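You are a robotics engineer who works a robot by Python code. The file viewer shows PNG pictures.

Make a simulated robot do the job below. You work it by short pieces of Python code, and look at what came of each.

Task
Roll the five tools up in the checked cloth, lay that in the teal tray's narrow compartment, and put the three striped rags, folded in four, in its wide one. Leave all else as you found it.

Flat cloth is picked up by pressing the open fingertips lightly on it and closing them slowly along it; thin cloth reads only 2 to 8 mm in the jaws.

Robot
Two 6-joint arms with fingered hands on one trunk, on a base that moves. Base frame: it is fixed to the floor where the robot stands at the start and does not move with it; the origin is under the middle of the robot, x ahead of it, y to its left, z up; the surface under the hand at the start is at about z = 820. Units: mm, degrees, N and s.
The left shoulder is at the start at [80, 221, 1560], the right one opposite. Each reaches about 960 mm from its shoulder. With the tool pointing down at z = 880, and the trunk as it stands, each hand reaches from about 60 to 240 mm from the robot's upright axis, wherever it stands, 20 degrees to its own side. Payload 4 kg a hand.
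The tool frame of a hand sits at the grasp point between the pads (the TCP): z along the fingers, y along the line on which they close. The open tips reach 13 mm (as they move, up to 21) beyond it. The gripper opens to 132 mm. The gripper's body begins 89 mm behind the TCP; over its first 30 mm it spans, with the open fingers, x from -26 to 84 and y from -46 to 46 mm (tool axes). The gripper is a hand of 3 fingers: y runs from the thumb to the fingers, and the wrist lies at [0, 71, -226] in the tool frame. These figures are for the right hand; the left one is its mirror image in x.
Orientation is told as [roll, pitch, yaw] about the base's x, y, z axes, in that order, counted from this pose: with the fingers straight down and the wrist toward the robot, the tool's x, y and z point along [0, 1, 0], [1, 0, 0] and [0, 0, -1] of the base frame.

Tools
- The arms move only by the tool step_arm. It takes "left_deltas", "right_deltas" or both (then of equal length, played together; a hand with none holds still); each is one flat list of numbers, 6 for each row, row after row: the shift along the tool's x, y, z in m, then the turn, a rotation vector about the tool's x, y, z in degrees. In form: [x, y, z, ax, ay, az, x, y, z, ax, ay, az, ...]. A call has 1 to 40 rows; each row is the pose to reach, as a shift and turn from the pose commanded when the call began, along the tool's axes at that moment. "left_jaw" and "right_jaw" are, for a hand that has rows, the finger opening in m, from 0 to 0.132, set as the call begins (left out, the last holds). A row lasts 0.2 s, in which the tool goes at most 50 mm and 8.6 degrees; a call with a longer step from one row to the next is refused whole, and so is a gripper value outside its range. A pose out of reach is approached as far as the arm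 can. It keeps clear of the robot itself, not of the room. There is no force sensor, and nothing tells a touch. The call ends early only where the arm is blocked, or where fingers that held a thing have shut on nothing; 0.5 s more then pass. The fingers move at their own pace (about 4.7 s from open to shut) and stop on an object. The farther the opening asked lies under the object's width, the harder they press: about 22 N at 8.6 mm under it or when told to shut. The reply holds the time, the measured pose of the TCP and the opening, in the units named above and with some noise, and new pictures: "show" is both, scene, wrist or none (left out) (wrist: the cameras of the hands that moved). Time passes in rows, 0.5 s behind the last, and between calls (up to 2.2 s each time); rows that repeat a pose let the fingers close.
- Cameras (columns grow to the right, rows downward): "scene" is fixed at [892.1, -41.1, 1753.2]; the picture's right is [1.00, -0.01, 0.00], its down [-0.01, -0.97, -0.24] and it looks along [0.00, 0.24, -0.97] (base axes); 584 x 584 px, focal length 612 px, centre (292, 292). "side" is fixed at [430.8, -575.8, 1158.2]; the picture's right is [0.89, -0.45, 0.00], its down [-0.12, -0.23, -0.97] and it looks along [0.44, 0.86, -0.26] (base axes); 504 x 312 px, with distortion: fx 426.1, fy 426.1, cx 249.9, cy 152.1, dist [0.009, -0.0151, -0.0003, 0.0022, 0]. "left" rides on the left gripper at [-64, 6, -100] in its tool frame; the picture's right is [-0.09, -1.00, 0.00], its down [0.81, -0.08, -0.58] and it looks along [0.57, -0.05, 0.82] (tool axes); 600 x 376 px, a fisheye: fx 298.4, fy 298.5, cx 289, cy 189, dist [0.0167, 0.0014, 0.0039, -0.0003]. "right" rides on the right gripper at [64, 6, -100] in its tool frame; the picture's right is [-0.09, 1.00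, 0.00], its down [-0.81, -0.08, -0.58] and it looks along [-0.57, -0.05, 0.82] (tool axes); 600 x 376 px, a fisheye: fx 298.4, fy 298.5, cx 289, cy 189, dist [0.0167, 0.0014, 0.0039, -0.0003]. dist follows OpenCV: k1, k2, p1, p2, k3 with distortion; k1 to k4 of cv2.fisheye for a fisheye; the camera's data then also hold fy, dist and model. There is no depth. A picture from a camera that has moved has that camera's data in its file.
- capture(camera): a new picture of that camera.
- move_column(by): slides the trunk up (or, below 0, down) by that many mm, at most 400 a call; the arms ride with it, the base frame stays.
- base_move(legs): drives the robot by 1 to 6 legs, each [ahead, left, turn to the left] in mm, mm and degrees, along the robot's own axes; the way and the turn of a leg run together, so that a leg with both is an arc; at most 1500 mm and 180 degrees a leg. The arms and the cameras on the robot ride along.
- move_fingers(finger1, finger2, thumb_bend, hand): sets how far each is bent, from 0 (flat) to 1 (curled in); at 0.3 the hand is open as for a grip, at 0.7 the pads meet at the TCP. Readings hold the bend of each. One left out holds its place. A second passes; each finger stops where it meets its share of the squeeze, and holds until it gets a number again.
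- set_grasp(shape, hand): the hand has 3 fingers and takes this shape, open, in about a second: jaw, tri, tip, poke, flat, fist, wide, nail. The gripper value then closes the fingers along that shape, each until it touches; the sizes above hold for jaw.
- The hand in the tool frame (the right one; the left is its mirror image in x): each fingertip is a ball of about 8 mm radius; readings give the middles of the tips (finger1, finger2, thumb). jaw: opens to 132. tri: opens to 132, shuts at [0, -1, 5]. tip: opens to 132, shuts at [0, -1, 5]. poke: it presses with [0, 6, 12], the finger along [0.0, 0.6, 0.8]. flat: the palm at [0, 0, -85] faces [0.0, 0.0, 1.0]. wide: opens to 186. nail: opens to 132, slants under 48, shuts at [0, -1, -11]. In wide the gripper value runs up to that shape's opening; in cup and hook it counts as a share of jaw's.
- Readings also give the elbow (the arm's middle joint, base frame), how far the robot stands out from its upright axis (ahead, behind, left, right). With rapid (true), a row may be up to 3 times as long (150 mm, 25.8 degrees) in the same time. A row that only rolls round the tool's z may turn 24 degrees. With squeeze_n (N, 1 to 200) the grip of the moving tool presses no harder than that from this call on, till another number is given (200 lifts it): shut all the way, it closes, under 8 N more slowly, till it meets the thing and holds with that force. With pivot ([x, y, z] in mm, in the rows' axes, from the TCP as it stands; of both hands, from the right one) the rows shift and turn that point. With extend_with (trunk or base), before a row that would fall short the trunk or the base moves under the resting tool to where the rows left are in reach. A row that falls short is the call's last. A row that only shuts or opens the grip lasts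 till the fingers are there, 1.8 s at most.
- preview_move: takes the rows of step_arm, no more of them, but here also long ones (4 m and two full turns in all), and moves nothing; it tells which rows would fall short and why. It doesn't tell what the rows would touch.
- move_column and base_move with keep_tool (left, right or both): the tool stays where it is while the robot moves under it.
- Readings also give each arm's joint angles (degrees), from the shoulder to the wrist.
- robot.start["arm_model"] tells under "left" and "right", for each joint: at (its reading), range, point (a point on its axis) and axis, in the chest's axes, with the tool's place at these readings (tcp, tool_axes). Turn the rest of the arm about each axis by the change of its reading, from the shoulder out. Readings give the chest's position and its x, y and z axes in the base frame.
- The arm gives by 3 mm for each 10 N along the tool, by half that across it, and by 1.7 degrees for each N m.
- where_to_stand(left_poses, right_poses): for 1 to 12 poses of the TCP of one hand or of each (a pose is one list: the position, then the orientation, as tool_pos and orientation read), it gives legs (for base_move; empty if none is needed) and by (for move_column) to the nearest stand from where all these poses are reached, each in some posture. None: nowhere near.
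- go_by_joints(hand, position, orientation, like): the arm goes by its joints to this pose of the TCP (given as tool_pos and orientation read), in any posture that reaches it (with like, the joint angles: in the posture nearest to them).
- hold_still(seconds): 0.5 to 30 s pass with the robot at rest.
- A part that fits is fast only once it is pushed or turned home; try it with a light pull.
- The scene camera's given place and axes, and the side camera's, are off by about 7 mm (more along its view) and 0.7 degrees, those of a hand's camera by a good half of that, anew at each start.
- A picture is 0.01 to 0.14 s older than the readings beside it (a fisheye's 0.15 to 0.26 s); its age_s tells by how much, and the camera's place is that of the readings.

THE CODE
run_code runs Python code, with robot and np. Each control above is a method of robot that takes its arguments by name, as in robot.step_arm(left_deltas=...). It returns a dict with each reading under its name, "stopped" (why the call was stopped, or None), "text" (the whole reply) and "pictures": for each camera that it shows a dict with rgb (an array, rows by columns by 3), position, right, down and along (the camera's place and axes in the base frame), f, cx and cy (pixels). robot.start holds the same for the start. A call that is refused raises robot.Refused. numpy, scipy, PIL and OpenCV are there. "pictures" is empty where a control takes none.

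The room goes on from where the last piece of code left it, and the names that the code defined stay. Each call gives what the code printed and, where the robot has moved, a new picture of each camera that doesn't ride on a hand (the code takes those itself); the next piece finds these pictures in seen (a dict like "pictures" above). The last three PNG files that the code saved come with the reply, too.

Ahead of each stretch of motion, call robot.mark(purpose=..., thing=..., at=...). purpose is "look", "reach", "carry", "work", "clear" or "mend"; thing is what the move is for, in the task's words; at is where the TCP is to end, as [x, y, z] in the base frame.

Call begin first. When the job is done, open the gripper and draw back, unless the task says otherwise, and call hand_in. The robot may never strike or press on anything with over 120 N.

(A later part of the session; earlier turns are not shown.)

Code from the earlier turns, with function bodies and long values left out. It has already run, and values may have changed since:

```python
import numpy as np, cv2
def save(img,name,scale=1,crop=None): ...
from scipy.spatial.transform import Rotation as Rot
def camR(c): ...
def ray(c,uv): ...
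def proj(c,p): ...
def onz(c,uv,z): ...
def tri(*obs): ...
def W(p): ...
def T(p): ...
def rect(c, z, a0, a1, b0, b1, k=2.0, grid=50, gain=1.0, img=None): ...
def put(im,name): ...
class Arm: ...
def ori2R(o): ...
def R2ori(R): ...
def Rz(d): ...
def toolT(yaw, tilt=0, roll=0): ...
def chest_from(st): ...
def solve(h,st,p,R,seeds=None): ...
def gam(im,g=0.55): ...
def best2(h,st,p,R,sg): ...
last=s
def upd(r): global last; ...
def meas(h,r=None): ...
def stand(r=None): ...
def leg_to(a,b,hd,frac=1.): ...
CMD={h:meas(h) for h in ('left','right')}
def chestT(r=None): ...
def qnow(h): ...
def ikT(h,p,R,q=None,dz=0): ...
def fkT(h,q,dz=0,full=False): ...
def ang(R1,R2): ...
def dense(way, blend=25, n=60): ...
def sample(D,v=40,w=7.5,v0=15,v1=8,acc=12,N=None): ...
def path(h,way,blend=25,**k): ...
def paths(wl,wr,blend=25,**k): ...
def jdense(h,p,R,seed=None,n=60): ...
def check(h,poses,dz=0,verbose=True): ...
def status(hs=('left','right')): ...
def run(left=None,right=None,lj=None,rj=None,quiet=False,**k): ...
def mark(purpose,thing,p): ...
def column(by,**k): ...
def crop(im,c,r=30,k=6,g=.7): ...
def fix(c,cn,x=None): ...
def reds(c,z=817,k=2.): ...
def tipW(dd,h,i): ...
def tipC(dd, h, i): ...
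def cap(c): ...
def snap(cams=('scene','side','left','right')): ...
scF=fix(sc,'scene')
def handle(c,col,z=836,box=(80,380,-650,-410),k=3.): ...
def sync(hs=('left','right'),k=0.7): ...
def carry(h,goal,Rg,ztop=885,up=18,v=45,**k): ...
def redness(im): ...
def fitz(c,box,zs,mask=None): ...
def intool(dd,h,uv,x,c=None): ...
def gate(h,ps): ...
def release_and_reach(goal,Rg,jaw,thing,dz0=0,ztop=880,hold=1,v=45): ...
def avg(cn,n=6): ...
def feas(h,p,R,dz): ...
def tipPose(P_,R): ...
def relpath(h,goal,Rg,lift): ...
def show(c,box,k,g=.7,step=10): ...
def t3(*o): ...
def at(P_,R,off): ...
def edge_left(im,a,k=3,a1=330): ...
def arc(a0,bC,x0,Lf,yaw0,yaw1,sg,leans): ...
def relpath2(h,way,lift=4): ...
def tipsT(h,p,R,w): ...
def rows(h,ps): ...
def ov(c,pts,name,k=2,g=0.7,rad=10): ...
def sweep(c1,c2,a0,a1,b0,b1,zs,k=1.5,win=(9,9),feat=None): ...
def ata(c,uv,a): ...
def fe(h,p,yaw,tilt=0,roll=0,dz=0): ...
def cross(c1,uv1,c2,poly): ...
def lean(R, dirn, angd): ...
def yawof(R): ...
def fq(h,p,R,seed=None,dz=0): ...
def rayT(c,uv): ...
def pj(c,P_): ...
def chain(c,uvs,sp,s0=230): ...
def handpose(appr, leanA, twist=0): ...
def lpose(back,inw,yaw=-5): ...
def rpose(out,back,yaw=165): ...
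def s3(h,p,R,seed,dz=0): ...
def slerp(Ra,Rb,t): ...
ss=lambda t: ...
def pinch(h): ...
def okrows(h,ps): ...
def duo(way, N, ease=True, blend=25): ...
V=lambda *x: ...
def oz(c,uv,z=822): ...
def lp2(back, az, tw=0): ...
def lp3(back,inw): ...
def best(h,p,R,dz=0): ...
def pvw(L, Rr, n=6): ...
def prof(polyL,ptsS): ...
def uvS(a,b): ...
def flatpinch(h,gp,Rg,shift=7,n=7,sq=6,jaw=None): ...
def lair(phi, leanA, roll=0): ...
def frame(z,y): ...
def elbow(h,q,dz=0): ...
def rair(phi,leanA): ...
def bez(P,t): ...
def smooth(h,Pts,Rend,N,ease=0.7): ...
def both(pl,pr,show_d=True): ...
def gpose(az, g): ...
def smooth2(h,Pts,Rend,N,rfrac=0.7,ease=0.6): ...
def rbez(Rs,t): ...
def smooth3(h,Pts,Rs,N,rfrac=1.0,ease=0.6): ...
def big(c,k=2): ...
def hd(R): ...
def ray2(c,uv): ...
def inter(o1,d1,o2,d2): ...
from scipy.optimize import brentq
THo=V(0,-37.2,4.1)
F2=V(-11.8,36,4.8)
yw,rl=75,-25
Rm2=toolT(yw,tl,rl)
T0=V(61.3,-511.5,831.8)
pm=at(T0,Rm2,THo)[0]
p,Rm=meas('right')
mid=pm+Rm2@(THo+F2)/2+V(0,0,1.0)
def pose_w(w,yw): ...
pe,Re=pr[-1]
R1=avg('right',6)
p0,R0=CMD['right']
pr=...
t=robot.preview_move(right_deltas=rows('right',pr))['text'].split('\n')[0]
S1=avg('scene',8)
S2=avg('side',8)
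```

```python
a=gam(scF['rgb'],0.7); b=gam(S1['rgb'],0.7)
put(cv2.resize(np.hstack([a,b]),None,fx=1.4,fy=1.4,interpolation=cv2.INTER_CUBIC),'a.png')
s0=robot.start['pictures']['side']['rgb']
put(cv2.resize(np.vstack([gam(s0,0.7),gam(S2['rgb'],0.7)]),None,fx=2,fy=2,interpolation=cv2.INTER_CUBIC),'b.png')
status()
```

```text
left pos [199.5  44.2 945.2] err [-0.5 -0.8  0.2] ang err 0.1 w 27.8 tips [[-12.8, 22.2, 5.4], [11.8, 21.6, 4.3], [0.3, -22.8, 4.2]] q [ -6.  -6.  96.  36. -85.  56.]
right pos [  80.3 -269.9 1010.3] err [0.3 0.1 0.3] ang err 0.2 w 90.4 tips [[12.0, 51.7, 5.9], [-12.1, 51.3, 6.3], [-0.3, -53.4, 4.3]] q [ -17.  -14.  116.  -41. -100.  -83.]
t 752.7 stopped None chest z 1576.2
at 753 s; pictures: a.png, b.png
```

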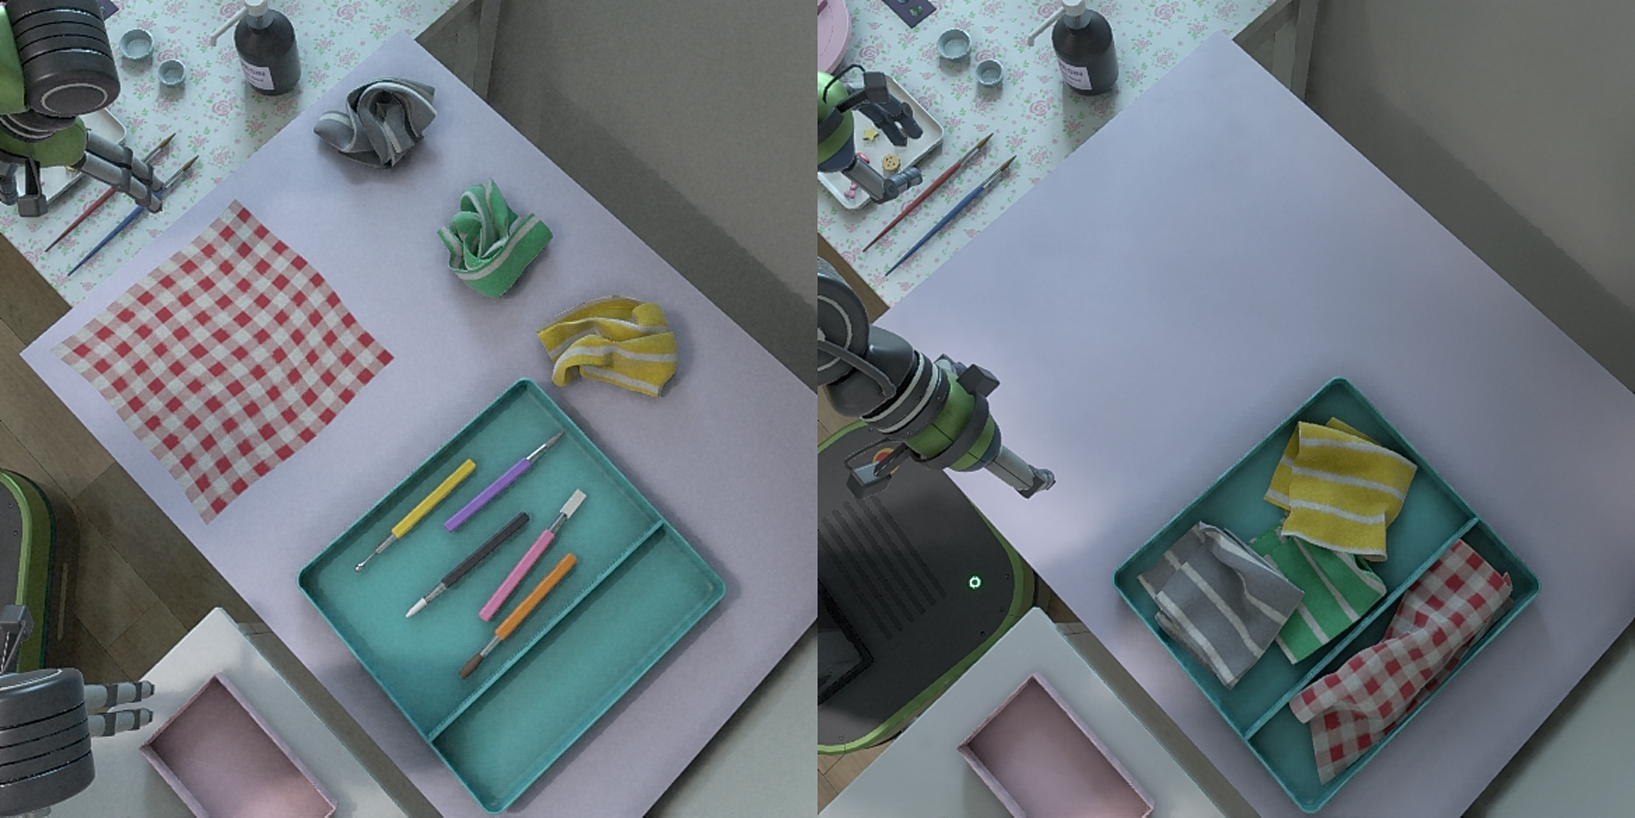

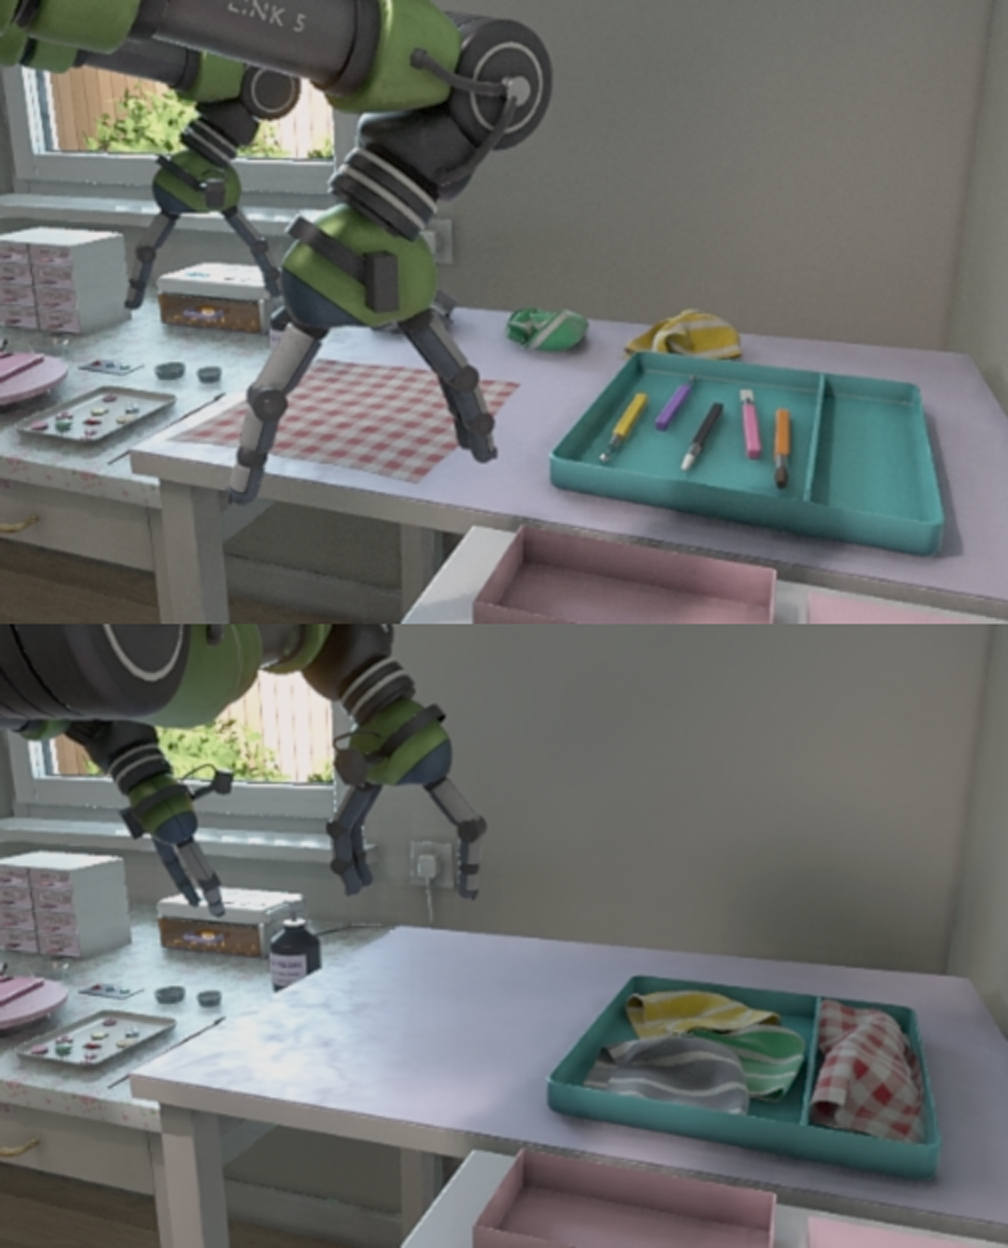

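Request:
hand_in()

```text
Handed in.
```

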